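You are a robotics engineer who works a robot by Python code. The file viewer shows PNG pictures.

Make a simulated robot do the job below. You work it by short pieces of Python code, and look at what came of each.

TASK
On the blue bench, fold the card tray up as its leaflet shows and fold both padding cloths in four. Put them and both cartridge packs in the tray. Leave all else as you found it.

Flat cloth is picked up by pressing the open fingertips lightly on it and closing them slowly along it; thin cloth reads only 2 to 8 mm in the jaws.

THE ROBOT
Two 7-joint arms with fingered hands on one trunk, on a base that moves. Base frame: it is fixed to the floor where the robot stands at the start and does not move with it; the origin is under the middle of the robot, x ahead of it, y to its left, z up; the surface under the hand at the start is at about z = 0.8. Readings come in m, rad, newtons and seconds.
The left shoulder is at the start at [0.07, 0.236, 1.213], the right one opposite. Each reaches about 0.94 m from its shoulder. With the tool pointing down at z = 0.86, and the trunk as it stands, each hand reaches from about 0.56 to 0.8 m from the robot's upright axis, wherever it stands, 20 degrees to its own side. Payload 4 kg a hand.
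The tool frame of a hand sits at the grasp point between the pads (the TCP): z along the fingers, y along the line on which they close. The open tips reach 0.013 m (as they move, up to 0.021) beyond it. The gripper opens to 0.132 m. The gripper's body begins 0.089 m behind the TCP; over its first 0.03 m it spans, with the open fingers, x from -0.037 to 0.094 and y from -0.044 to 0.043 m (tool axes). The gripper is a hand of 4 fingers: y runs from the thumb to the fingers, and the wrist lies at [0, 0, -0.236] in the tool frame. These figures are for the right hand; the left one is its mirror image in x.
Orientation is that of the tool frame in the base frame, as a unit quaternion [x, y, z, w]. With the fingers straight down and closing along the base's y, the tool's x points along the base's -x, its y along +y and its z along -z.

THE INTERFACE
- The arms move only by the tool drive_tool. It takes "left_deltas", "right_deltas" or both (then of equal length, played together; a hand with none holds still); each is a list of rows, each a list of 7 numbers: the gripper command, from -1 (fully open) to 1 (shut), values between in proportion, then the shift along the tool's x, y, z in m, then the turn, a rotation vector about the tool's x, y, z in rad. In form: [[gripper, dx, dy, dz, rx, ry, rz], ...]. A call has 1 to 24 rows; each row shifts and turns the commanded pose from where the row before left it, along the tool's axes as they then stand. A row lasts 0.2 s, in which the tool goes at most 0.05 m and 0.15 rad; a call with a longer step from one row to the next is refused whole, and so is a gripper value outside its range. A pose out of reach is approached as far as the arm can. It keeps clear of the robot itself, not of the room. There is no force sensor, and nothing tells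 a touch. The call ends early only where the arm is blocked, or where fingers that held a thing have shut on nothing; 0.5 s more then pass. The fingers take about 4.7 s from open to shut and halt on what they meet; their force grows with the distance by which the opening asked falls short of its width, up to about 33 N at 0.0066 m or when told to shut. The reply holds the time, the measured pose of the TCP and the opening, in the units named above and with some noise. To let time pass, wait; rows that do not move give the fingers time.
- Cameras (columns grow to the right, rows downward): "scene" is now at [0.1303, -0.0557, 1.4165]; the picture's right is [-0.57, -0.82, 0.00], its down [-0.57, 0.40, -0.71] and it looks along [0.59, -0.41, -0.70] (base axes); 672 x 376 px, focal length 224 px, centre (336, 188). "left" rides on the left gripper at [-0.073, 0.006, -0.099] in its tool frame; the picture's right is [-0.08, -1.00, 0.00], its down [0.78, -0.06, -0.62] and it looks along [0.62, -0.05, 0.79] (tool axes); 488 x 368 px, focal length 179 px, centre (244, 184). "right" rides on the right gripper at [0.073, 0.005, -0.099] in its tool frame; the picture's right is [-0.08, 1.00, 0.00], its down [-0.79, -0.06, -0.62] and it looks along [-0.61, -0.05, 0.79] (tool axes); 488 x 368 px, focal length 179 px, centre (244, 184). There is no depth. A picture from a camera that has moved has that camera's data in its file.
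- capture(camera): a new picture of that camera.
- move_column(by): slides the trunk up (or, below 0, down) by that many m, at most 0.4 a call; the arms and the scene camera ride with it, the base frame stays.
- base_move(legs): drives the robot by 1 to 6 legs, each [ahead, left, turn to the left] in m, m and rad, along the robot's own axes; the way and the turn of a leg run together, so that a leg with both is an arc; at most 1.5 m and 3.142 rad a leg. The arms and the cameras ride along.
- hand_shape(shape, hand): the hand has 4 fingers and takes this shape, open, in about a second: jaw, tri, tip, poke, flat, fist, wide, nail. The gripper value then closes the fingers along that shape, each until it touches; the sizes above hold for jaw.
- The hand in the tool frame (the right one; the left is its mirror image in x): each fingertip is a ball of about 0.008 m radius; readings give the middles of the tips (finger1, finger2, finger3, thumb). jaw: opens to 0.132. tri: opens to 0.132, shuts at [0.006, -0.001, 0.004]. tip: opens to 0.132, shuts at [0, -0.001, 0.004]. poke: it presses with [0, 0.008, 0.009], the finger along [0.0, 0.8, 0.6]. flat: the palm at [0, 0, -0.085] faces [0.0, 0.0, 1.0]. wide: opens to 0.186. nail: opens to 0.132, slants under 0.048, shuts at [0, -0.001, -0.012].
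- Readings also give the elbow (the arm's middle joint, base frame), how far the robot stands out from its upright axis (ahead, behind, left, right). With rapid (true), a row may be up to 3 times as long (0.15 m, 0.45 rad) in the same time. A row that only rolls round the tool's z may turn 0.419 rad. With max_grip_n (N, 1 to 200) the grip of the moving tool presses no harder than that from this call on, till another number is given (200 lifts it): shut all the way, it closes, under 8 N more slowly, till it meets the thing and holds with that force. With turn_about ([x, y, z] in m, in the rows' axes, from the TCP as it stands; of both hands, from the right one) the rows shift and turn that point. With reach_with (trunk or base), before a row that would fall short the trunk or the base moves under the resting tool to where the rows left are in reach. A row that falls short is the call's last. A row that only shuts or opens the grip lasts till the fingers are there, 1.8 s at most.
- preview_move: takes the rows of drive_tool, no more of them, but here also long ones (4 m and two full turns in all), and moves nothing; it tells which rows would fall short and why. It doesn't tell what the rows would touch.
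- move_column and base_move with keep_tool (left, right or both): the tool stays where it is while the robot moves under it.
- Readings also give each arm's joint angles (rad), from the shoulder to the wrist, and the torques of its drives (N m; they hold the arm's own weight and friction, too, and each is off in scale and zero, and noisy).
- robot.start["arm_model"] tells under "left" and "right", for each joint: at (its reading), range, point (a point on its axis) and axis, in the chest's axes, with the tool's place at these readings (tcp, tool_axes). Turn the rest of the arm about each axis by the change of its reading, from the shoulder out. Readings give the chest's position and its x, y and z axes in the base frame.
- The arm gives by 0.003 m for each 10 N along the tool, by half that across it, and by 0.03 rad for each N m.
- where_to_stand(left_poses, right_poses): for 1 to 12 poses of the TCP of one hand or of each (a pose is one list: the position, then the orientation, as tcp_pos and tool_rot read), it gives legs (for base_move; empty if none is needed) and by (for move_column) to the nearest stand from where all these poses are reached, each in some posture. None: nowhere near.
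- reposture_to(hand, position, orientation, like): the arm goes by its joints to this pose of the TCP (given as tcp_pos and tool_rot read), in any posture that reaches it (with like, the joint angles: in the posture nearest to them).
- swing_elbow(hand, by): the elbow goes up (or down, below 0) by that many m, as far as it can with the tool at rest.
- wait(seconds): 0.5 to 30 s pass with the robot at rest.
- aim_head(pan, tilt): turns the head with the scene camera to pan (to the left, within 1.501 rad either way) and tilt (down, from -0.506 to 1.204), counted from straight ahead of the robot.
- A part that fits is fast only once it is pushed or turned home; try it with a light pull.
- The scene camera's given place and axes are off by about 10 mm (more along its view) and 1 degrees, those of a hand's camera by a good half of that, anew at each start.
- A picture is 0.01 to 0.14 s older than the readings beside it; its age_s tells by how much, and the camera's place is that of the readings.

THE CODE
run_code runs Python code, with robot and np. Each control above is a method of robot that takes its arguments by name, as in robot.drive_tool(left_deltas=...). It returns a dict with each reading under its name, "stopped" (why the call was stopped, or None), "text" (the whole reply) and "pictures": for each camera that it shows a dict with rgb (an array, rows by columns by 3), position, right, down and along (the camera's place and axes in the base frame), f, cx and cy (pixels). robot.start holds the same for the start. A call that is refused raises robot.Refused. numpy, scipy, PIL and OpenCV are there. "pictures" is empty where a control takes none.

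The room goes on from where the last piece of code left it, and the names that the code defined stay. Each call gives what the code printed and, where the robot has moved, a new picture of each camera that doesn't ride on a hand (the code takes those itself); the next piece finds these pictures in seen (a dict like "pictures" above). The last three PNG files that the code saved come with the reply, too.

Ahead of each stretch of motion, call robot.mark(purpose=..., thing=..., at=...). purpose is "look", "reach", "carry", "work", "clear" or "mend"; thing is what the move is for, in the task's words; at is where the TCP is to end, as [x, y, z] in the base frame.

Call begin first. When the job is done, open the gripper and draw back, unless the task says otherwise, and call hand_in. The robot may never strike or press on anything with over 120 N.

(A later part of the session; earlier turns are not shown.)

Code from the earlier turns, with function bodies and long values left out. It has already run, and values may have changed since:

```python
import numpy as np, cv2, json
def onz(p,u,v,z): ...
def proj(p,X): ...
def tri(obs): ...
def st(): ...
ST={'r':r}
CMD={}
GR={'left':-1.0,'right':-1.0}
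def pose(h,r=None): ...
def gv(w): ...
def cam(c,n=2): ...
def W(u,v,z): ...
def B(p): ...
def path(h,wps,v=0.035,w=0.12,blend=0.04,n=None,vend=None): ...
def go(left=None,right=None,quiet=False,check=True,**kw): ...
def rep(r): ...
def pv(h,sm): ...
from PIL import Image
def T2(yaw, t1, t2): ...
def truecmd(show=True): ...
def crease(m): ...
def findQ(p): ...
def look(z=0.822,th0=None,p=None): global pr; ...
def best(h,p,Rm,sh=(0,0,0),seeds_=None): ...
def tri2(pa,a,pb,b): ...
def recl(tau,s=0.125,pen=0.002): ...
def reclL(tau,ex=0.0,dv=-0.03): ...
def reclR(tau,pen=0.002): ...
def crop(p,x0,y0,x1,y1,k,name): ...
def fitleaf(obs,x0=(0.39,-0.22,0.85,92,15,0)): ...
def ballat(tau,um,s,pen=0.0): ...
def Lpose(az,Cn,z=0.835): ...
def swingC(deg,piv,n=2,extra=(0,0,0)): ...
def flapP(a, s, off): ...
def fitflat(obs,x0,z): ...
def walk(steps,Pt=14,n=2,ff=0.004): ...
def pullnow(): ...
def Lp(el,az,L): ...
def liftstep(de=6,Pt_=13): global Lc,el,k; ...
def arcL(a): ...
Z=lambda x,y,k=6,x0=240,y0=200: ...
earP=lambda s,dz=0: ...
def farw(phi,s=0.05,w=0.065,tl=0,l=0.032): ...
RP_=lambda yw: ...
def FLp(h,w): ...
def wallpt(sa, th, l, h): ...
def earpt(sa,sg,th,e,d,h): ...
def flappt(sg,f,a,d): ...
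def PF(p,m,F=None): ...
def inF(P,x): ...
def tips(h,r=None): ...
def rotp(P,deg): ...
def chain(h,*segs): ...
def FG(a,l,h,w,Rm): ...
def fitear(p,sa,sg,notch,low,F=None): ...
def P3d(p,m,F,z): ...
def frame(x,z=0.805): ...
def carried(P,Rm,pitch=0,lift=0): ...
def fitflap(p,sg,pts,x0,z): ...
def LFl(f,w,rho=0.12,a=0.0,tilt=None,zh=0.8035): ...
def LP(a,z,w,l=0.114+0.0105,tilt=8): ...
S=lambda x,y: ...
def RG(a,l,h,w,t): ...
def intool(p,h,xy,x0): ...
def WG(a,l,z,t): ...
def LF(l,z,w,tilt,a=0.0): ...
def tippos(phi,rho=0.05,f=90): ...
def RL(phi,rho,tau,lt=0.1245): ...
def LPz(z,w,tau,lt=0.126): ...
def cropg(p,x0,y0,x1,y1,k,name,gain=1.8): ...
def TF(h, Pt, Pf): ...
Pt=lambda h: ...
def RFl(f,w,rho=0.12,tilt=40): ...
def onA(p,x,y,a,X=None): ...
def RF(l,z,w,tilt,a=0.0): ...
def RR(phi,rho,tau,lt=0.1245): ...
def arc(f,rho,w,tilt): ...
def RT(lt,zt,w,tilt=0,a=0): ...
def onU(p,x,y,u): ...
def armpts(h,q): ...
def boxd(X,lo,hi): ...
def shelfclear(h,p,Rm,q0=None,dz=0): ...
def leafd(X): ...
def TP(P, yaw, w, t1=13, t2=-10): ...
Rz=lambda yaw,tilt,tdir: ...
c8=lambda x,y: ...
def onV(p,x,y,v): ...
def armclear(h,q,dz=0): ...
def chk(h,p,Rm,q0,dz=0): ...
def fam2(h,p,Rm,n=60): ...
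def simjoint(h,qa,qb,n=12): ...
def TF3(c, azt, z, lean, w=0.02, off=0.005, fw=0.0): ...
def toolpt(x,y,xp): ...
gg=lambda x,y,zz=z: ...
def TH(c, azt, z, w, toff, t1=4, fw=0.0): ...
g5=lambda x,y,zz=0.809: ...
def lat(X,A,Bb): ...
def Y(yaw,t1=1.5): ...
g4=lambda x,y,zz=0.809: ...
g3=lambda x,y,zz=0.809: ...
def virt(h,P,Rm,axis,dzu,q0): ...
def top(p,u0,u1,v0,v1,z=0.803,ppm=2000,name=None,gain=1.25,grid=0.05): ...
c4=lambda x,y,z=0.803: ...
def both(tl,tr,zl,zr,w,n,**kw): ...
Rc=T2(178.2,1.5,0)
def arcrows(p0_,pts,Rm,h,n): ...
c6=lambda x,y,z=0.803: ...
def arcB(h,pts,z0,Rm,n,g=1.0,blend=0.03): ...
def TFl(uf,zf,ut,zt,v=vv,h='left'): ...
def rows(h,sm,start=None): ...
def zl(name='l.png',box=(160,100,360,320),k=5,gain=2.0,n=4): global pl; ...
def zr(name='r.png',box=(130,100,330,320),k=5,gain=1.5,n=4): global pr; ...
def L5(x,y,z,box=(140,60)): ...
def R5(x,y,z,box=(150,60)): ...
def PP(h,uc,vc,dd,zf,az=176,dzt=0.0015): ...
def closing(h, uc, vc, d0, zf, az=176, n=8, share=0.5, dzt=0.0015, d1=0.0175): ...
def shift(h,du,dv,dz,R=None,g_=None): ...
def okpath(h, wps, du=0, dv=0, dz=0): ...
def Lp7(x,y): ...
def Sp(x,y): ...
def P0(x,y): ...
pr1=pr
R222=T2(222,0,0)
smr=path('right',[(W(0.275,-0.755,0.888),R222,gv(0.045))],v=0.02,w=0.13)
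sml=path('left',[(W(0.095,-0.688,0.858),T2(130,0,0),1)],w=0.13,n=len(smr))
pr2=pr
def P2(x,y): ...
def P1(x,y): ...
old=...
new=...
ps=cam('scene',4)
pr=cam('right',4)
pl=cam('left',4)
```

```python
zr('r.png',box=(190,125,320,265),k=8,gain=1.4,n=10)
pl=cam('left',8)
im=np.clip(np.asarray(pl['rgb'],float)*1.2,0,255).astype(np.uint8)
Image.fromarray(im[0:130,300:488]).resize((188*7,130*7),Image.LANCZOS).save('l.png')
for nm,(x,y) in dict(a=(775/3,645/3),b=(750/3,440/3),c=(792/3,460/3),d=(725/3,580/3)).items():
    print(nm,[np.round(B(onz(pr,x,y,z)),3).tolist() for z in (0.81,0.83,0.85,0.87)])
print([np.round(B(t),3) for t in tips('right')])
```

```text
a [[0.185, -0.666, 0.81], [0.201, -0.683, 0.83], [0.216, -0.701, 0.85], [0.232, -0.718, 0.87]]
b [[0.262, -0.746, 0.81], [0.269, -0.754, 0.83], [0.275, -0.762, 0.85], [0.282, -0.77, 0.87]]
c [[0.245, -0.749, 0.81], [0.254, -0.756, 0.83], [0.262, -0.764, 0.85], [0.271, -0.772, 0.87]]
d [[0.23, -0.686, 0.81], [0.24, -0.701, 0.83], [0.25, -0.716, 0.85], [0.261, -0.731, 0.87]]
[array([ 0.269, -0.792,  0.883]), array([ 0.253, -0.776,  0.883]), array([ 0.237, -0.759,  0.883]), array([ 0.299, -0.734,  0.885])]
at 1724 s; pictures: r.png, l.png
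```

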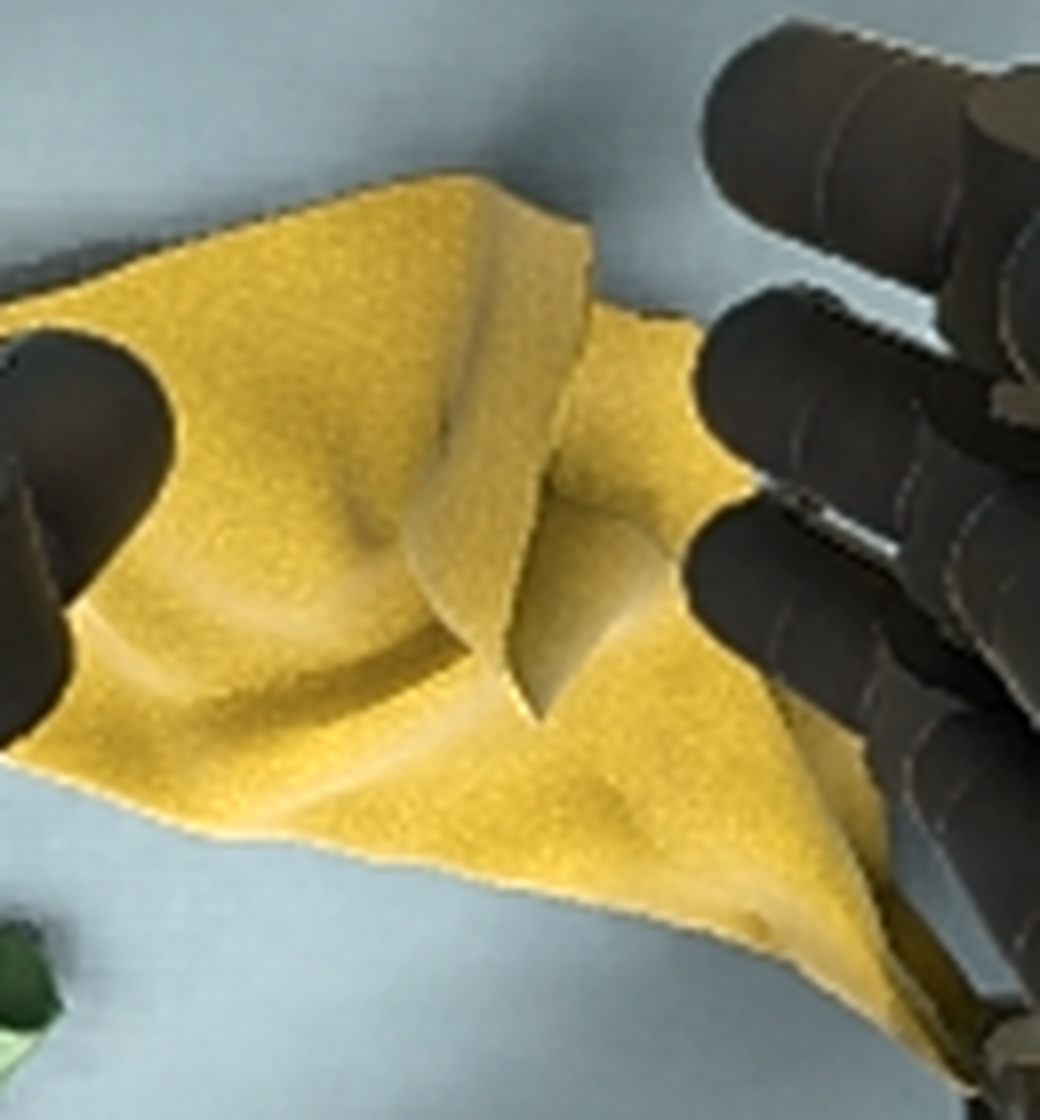

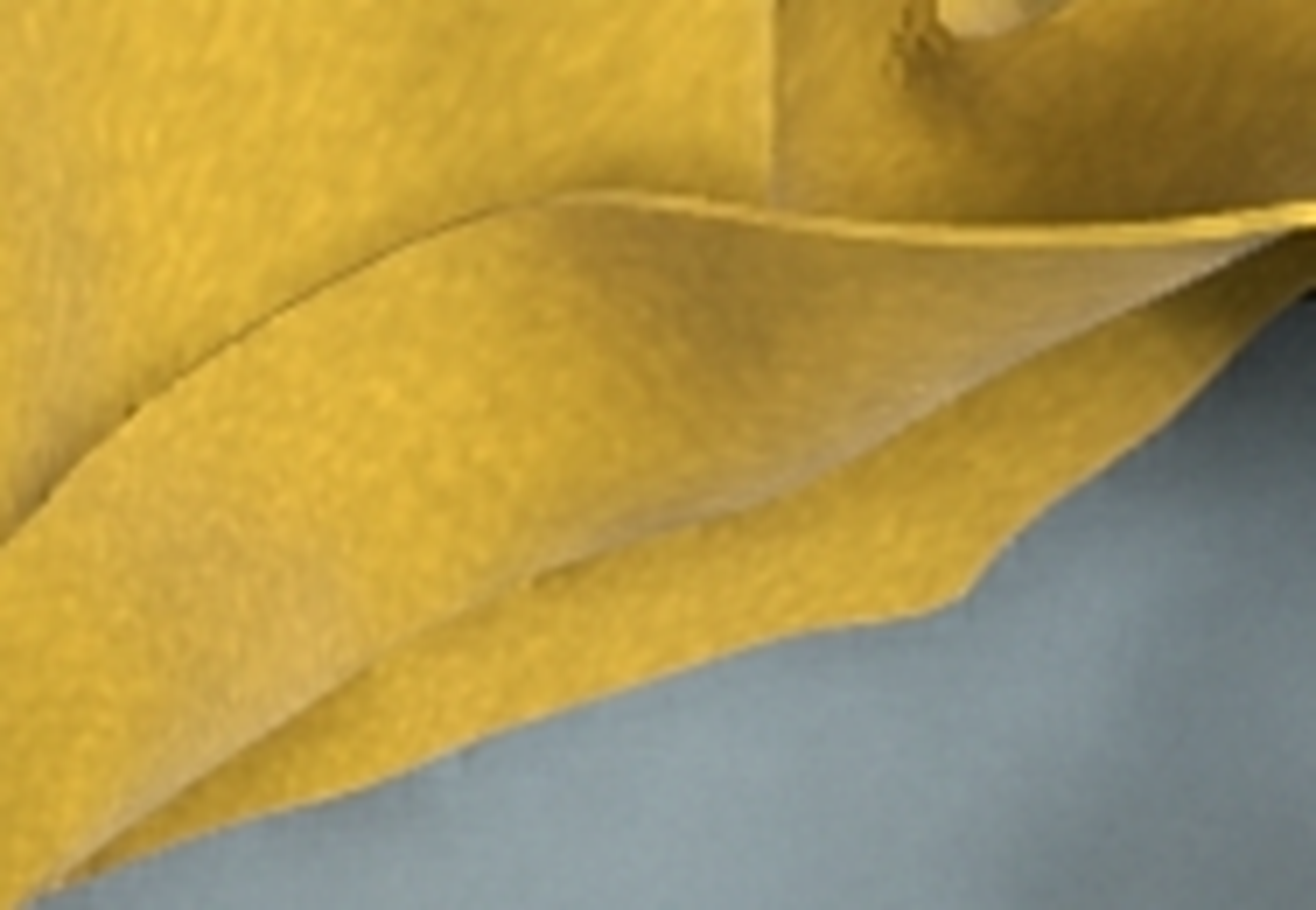

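```python
prA=pr
robot.mark(purpose='reach',thing='yellow padding cloth, second corner',at=W(0.25,-0.725,0.89).tolist())
sm=path('right',[(W(0.25,-0.725,0.892),R222,gv(0.045))],v=0.015)
print(pv('right',sm)[:80])
r=go(right=sm,quiet=True);rep(r)
zr('r.png',box=(190,110,330,260),k=8,gain=1.4,n=10)
```

```text
every row is in reach
l at [ 0.0949 -0.6871  0.8573] err [-0.1  0.9 -0.7] F [-0.6 -0.6  0. ] tip 25.2 | r at [ 0.2507 -0.7246  0.8918] err [ 0.7  0.4 -0.2] F [-1.2  1.2 -6.6] tip 3.5 |  None
at 1725 s; pictures: scene, r.png
```

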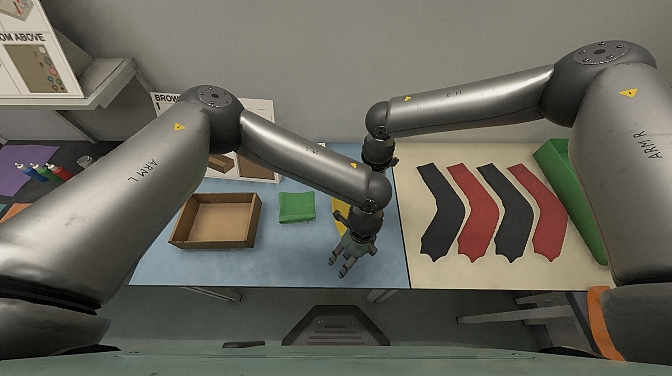

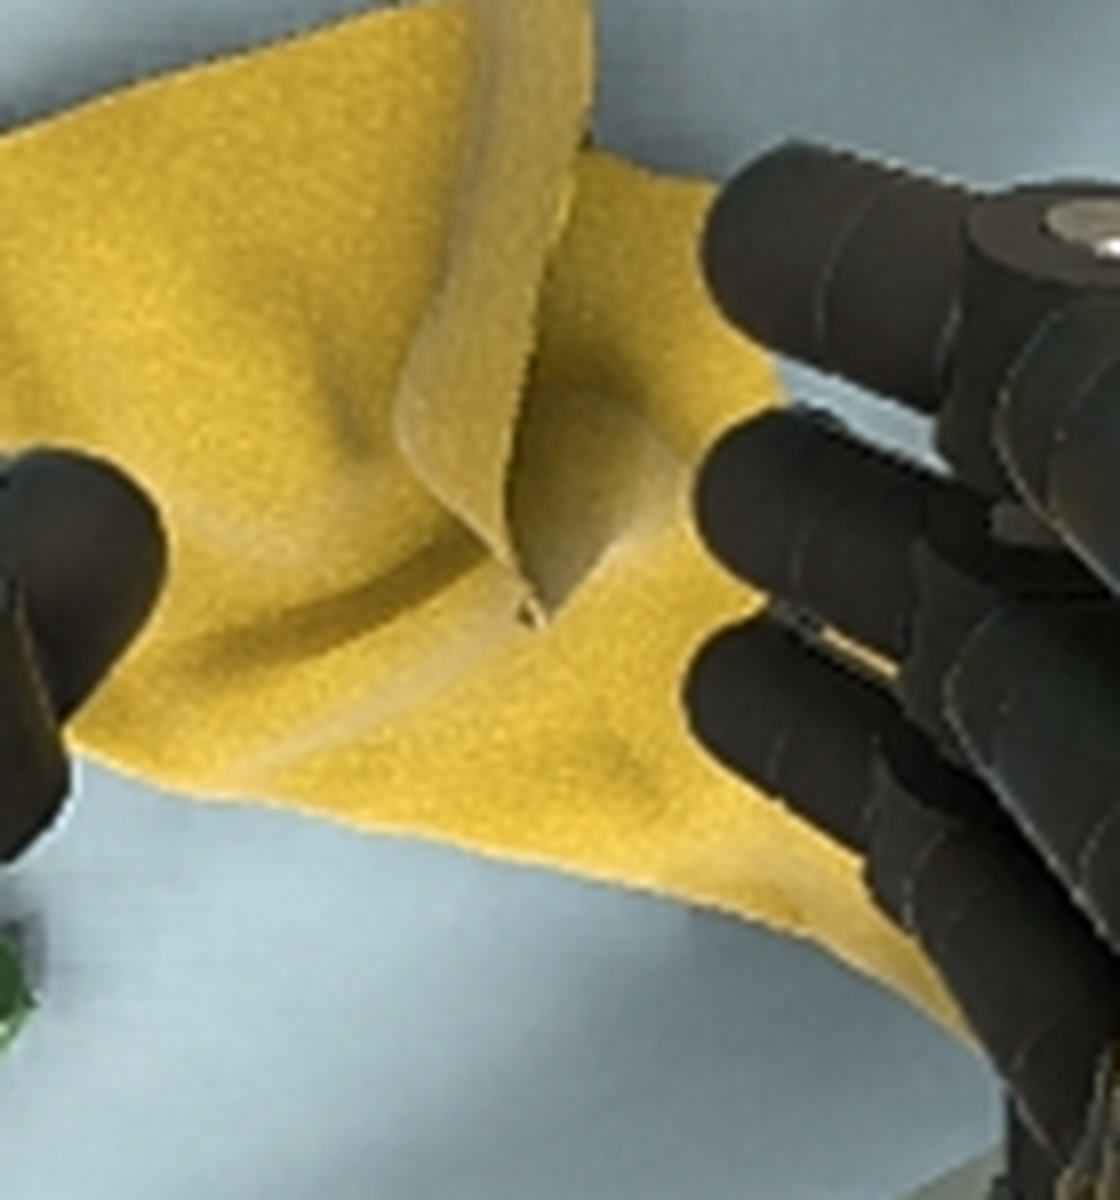

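```python
prB=pr
def A_(x,y):return (prA,190+x/8-0.44,125+y/8-0.44)
def B_(x,y):return (prB,190+x/8-0.44,110+y/8-0.44)
for nm,a,b in [('point',(540,720),(548,628)),('bulge',(405,540),(397,415)),('dark',(385,530),(365,445)),('lv',(225,835),(205,795)),('junction',(600,305),(585,148)),('knee',(505,650),(505,530)),('rt',(670,560),(690,460)),('hump',(580,497),(580,388))]:
    X,e=tri([A_(*a),B_(*b)]);print(nm,np.round(B(X),3),e)
zr('r.png',box=(170,60,370,260),k=6,gain=1.4,n=10)
pl=cam('left',8)
im=np.clip(np.asarray(pl['rgb'],float)*1.2,0,255).astype(np.uint8)
Image.fromarray(im[0:200,230:488]).resize((258*5,200*5),Image.LANCZOS).save('l.png')
```

```text
point [ 0.207 -0.69   0.837] [array([0.7, 0. ]), array([-0.7, -0. ])]
bulge [ 0.241 -0.7    0.828] [array([ 0.7, -0. ]), array([-0.7,  0. ])]
dark [ 0.231 -0.678  0.799] [array([-0.1,  0. ]), array([ 0.1, -0. ])]
lv [ 0.219 -0.611  0.817] [array([ 0.6, -0.1]), array([-0.6,  0.1])]
junction [ 0.237 -0.739  0.809] [array([-1. ,  0.1]), array([ 1.1, -0.1])]
knee [ 0.225 -0.702  0.842] [array([0.5, 0. ]), array([-0.5,  0. ])]
rt [ 0.198 -0.713  0.815] [array([0.6, 0.1]), array([-0.6, -0. ])]
hump [ 0.216 -0.711  0.81 ] [array([-0., -0.]), array([ 0., -0.])]
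at 1725 s; pictures: r.png, l.png
```

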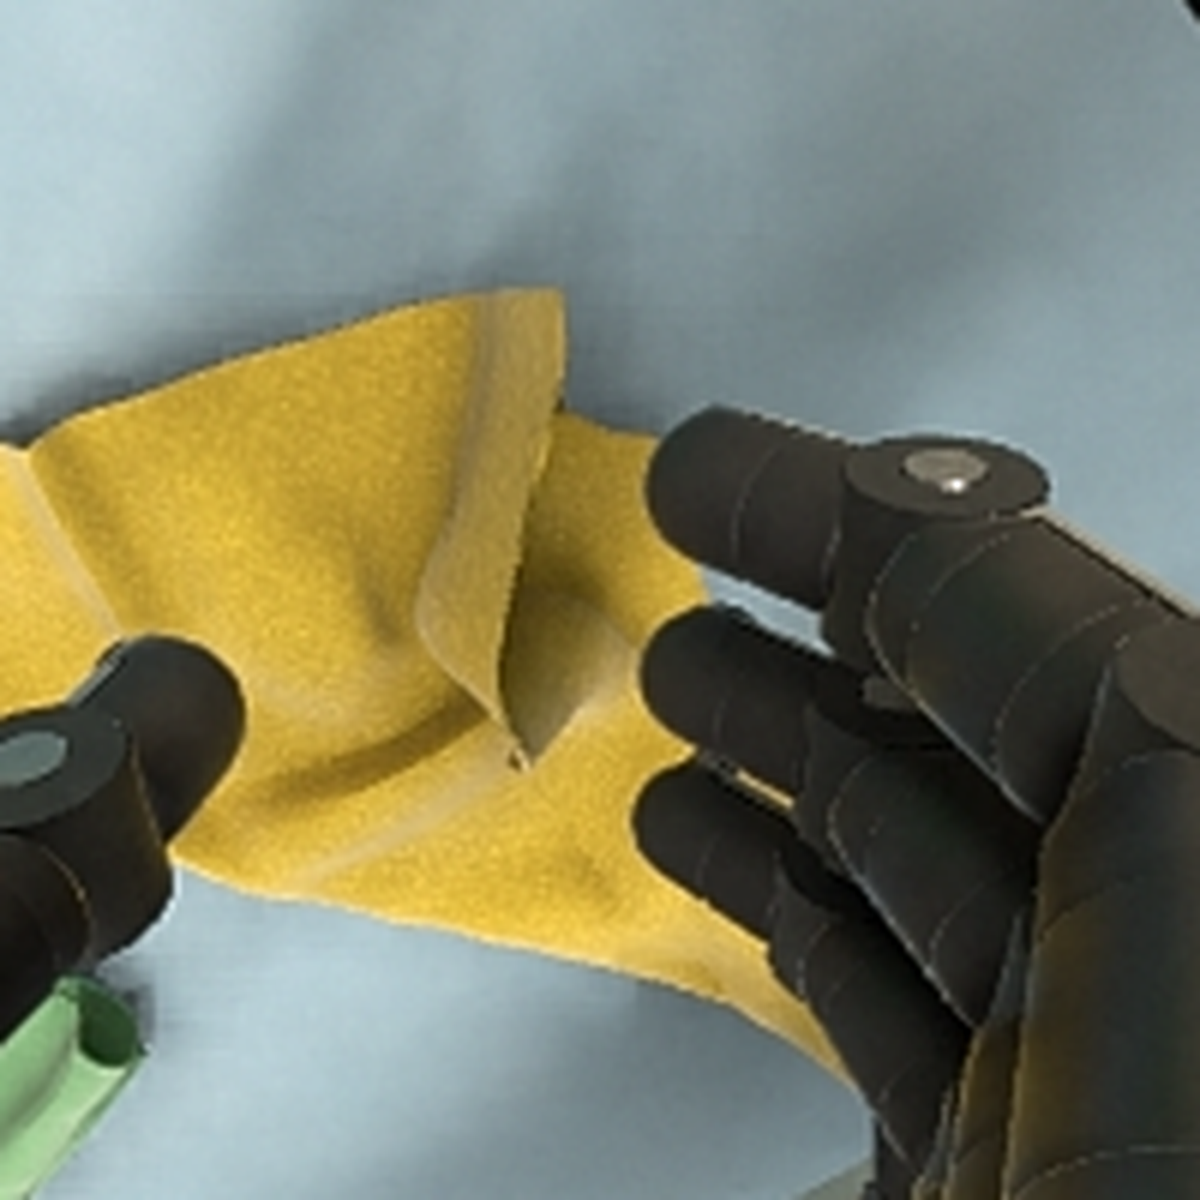

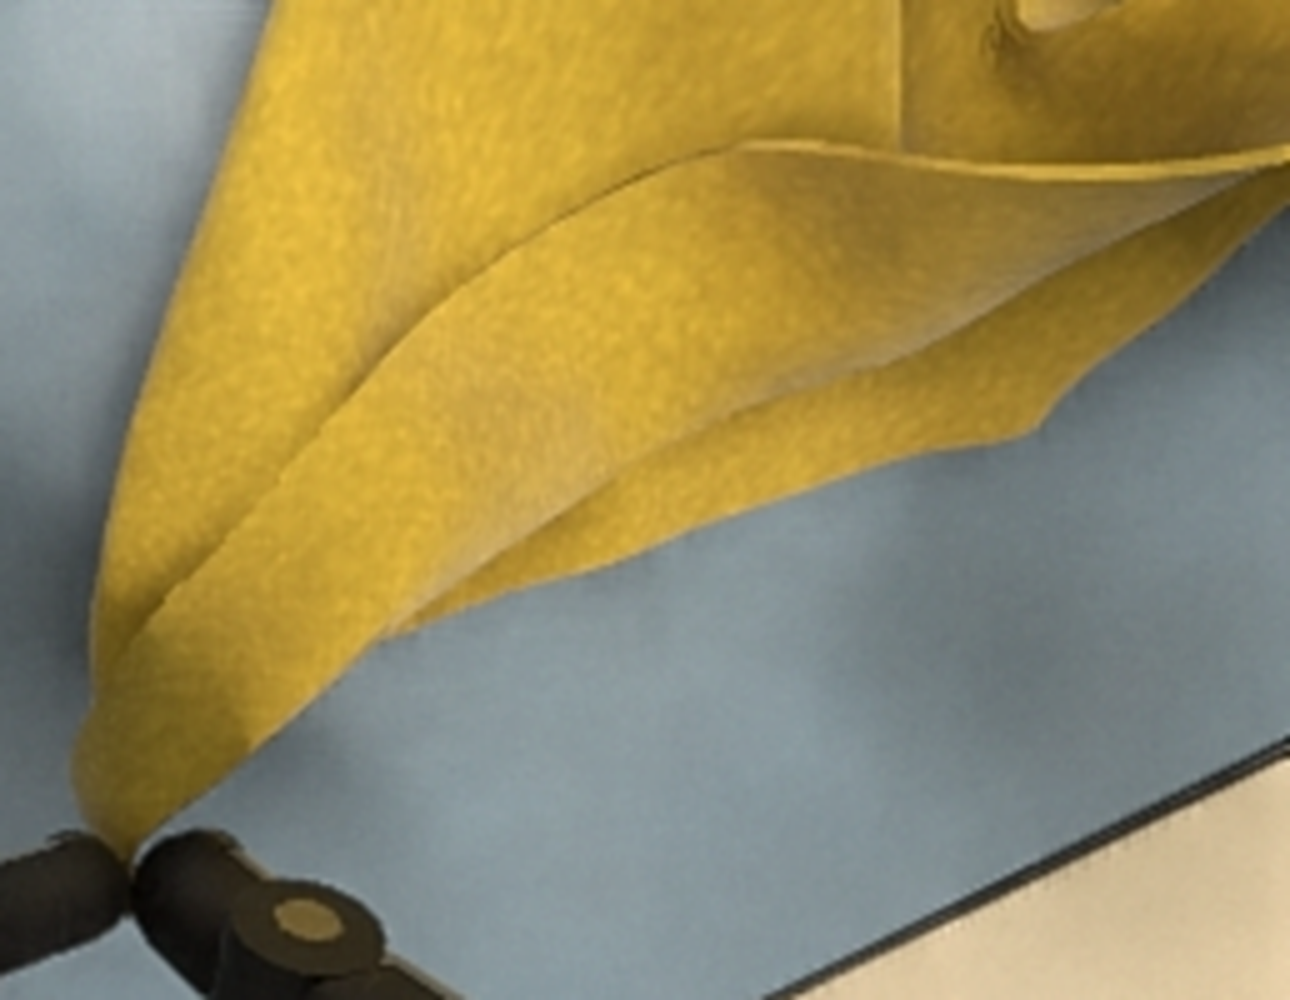

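```python
def C_(x,y):return (pr,170+x/6-0.42,60+y/6-0.42)
for nm,a,b in [('vertex',(590,230),(562,290)),('base',(480,175),(485,292))]:
    X,e=tri([A_(*a),C_(*b)]);print(nm,np.round(B(X),3),e)
for X in [(0.207,-0.69,0.837),(0.225,-0.702,0.842),(0.198,-0.713,0.815),(0.237,-0.739,0.809),(0.241,-0.7,0.828),(0.27,-0.76,0.85)]:
    q=proj(pl,W(*X));print(X,np.round((q-[230,0])*5))
for (x,y) in [(740,145),(1290,150),(1035,430),(420,320),(900,10),(1040,25)]:
    print((x,y),[np.round(B(onz(pl,230+x/5,y/5,z)),3).tolist() for z in (0.805,0.82,0.835,0.85)])
im=np.clip(np.asarray(pr['rgb'],float)*1.4,0,255).astype(np.uint8)
Image.fromarray(im).resize((1464,1104),Image.LANCZOS).save('r.png')
```

```text
vertex [ 0.257 -0.758  0.836] [array([-0.1,  0. ]), array([ 0.1, -0. ])]
base [ 0.26  -0.744  0.804] [array([1.1, 0. ]), array([-1.2, -0. ])]
(0.207, -0.69, 0.837) [913. 175.]
(0.225, -0.702, 0.842) [1213.  105.]
(0.198, -0.713, 0.815) [780. 395.]
(0.237, -0.739, 0.809) [1141.  297.]
(0.241, -0.7, 0.828) [1278.  -65.]
(0.27, -0.76, 0.85) [2074.  200.]
(740, 145) [[0.209, -0.687, 0.805], [0.203, -0.681, 0.82], [0.197, -0.676, 0.835], [0.191, -0.67, 0.85]]
(1290, 150) [[0.256, -0.737, 0.805], [0.245, -0.727, 0.82], [0.234, -0.716, 0.835], [0.224, -0.706, 0.85]]
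(1035, 430) [[0.225, -0.75, 0.805], [0.218, -0.739, 0.82], [0.21, -0.727, 0.835], [0.202, -0.715, 0.85]]
(420, 320) [[0.171, -0.673, 0.805], [0.169, -0.669, 0.82], [0.167, -0.665, 0.835], [0.164, -0.661, 0.85]]
(900, 10) [[0.227, -0.688, 0.805], [0.219, -0.682, 0.82], [0.211, -0.677, 0.835], [0.203, -0.671, 0.85]]
(1040, 25) [[0.237, -0.701, 0.805], [0.229, -0.694, 0.82], [0.22, -0.688, 0.835], [0.211, -0.681, 0.85]]
at 1725 s; pictures: r.png
```

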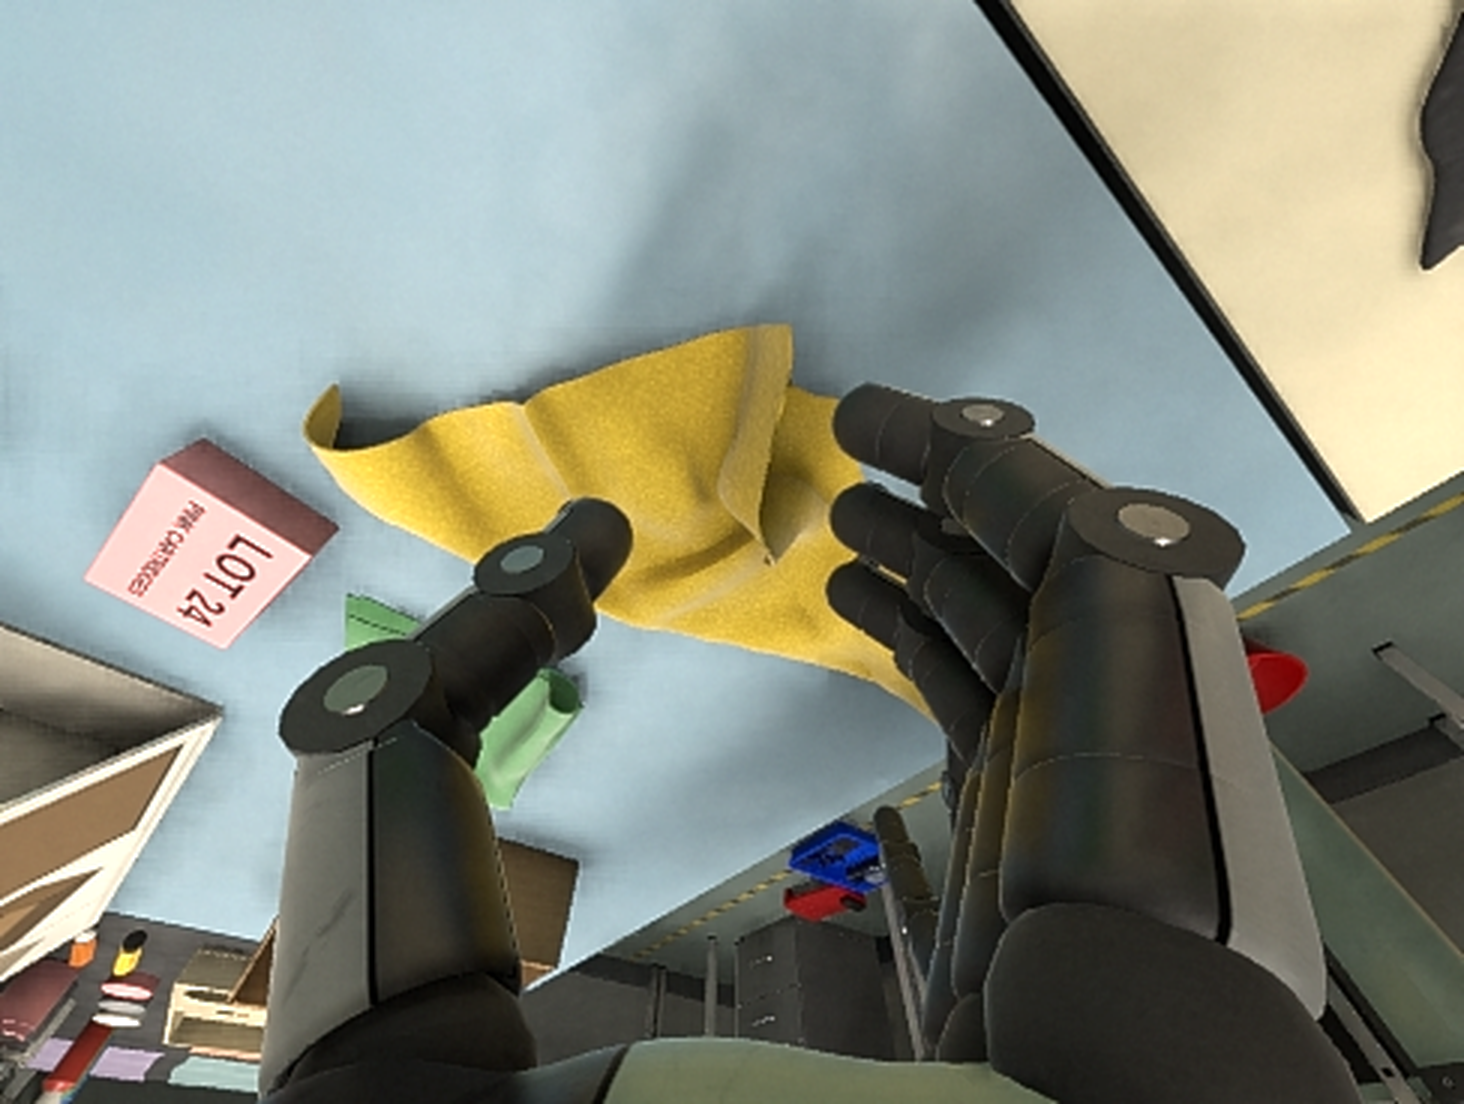

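```python
R212=T2(212,1.5,0)
robot.mark(purpose='reach',thing='yellow padding cloth, second corner',at=W(0.252,-0.745,0.828).tolist())
sm=path('right',[(W(0.252,-0.745,0.868),R212,gv(0.04)),(W(0.252,-0.745,0.829),R212,gv(0.036))],v=0.016,blend=0.015)
print(pv('right',sm)[:80])
r=go(right=sm,quiet=True);rep(r)
zr('r.png',box=(170,90,370,290),k=6,gain=1.6,n=8)
print([np.round(B(t),3) for t in tips('right')])
```

```text
every row is in reach
l at [ 0.0948 -0.6873  0.8571] err [-0.2  0.7 -0.9] F [-0.5 -0.6 -0.2] tip 25.2 | r at [ 0.2524 -0.7448  0.829 ] err [0.4 0.2 0. ] F [-1.   1.  -6.6] tip 2.4 |  None
[array([ 0.243, -0.778,  0.825]), array([ 0.23 , -0.759,  0.823]), array([ 0.218, -0.739,  0.825]), array([ 0.276, -0.73 ,  0.824])]
at 1726 s; pictures: scene, r.png
```

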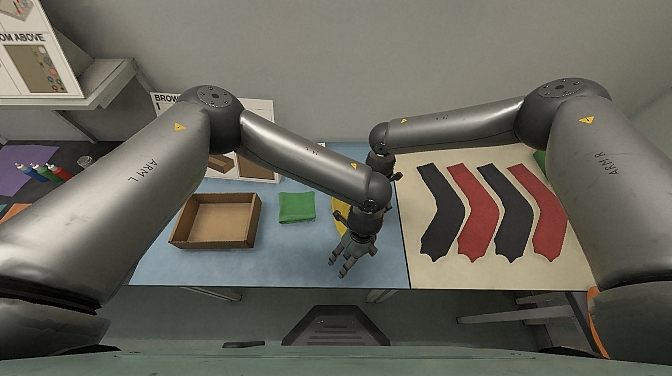

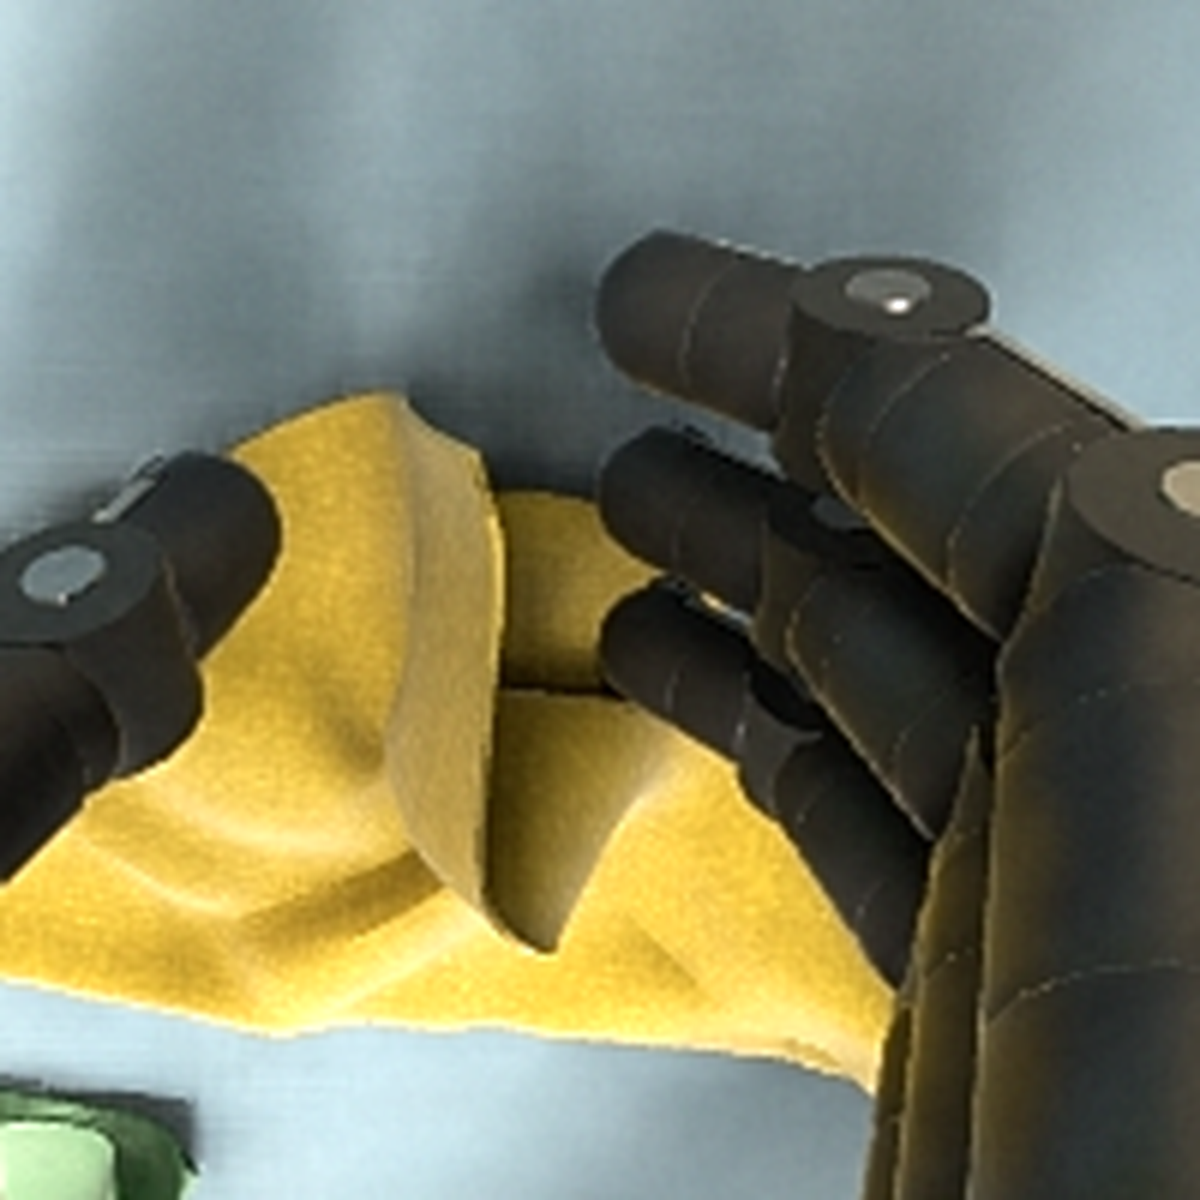

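```python
def D_(x,y):return (pr,170+x/6-0.42,90+y/6-0.42)
def C_(x,y):return (prB,170+x/6-0.42,60+y/6-0.42)
for nm,a,b,c in [('vertex',(590,230),(562,290),(480,452)),('base',(480,175),(485,292),(400,395)),('point',(540,720),(530,770),(550,952))]:
    X,e=tri([A_(*a),C_(*b),D_(*c)]);print(nm,np.round(B(X),3),e)
    X,e=tri([C_(*b),D_(*c)]);print(nm,np.round(B(X),3),e)
p,Rm=pose('right')
for t in tips('right'): print(np.round((proj(pr,t)-[170,90])*6))
```

```text
vertex [ 0.255 -0.757  0.83 ] [array([ 0.1, -1.1]), array([0.3, 0.5]), array([-0.3,  1.2])]
vertex [ 0.255 -0.757  0.829] [array([0.2, 0.1]), array([-0.3, -0.1])]
base [ 0.258 -0.742  0.798] [array([ 1.3, -0.8]), array([-1. ,  0.4]), array([-0.5,  0.7])]
base [ 0.258 -0.743  0.798] [array([-0.2, -0.1]), array([0.3, 0.1])]
point [ 0.209 -0.691  0.839] [array([0.6, 0.2]), array([-0.6, -0.1]), array([-0. , -0.1])]
point [ 0.209 -0.692  0.84 ] [array([-0.3, -0.1]), array([0.4, 0.1])]
[674. 317.]
[666. 492.]
[662. 643.]
[210. 535.]
at 1726 s; pictures: none, as the robot has not moved
```

```python
robot.mark(purpose='work',thing='yellow padding cloth, pinch second corner',at=W(0.249,-0.74,0.826).tolist())
sm=[(W(0.251,-0.743,0.8275),R212,gv(0.028)),(W(0.2495,-0.7405,0.8262),R212,gv(0.02)),(W(0.249,-0.74,0.826),R212,gv(0.011)),(W(0.249,-0.74,0.826),R212,1.0)]
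r=go(right=sm,quiet=True,max_grip_n=12);rep(r)
print([k for k in r if 'open' in k or 'width' in k],[r[k] for k in r if 'open' in k or 'width' in k])
zr('r.png',box=(170,90,370,290),k=6,gain=1.6,n=6)
```

```text
l at [ 0.0948 -0.6873  0.8571] err [-0.2  0.7 -0.9] F [-0.5 -0.6 -0.5] tip 25.2 | r at [ 0.2498 -0.7402  0.8254] err [ 0.8 -0.2 -0.6] F [-0.6  0.9 -6.4] tip 33.9 |  None
['left_gripper_width', 'right_gripper_width'] [0.0073, 0.0]
at 1729 s; pictures: scene, r.png
```

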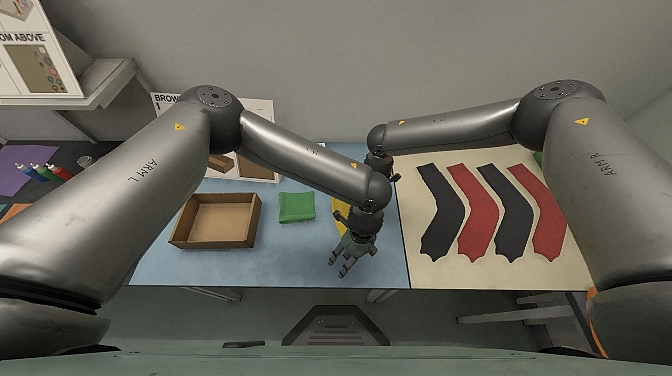

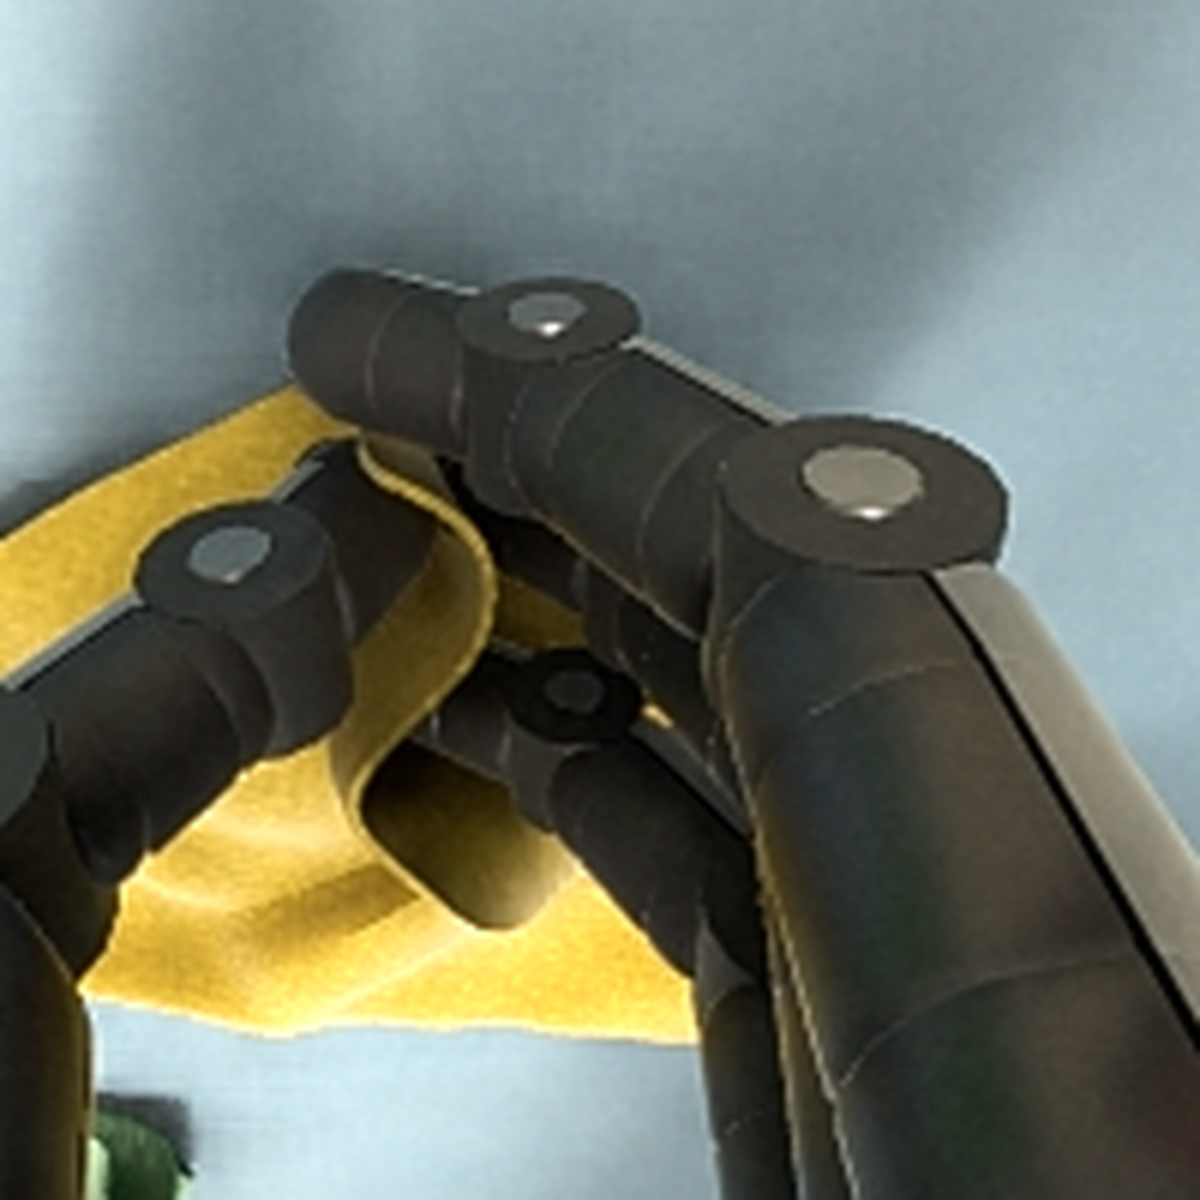

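```python
R100=T2(100,0,0)
wl=[(W(0.16,-0.645,0.93),T2(120,0,0),1.0),(W(0.29,-0.60,1.07),R100,1.0)]
wr=[(W(0.26,-0.765,0.93),T2(198,1.5,0),1.0),(W(0.29,-0.795,1.07),Rc,1.0)]
sl=path('left',wl,v=0.024,n=16);sr=path('right',wr,v=0.024,n=16)
print([round(float(np.linalg.norm(a[0]-b[0])),3) for a,b in zip(sl,sr)])
print(pv('left',sl)[:200]);print(pv('right',sr)[:200])
print(np.round(ST['r']['left_joints'],2) if 'left_joints' in ST['r'] else list(ST['r'].keys()))
```

```text
[0.162, 0.157, 0.154, 0.152, 0.152, 0.152, 0.153, 0.155, 0.158, 0.162, 0.167, 0.172, 0.179, 0.187, 0.192, 0.195]
every row is in reach
every row is in reach
['stopped', 'text', 'time', 'left_tcp_pos', 'left_tool_rot', 'left_gripper_width', 'left_shape', 'left_fingertips', 'left_joint angles', 'left_joint torques', 'left_elbow', 'right_tcp_pos', 'right_tool_rot', 'right_gripper_width', 'right_shape', 'right_fingertips', 'right_joint angles', 'right_joint torques', 'right_elbow', "right joints allow a turn about the tool's z of", 'trunk travel left (down, up)', 'robot x, y, heading', 'stands out', 'chest position', 'chest axes', 'head pan, tilt', 'pictures']
at 1729 s; pictures: scene
```

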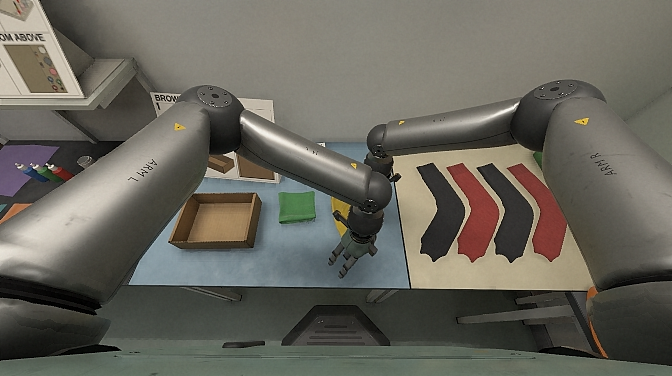

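```python
truecmd()
robot.mark(purpose='mend',thing='yellow padding cloth, hang it open by two corners',at=W(0.29,-0.70,1.07).tolist())
r=go(left=sl,right=sr,quiet=True);rep(r)
print(r['left_gripper_width'],r['right_gripper_width'])
ps=cam('scene',4);crop(ps,270,100,450,280,6,'s.png')
zr('r.png',box=(110,80,380,330),k=4,gain=1.4,n=4)
zl('l.png',box=(110,60,400,330),k=4,gain=1.6,n=4)
```

```text
left true cmd [ 0.0947 -0.6878  0.8574] my cmd [ 0.095 -0.688  0.858] meas [ 0.0948 -0.6873  0.8571]
right true cmd [ 0.2497 -0.7402  0.8256] my cmd [ 0.249 -0.74   0.826] meas [ 0.2498 -0.7402  0.8254]
l at [ 0.2893 -0.6001  1.0695] err [-0.7 -0.1 -0.5] F [-2.5 -2.4 -6.4] tip 25.2 | r at [ 0.2901 -0.7948  1.0706] err [0.1 0.2 0.6] F [-1.4  1.  -4.9] tip 33.9 |  None
0.0073 0.0
at 1734 s; pictures: scene, s.png, r.png, l.png
```

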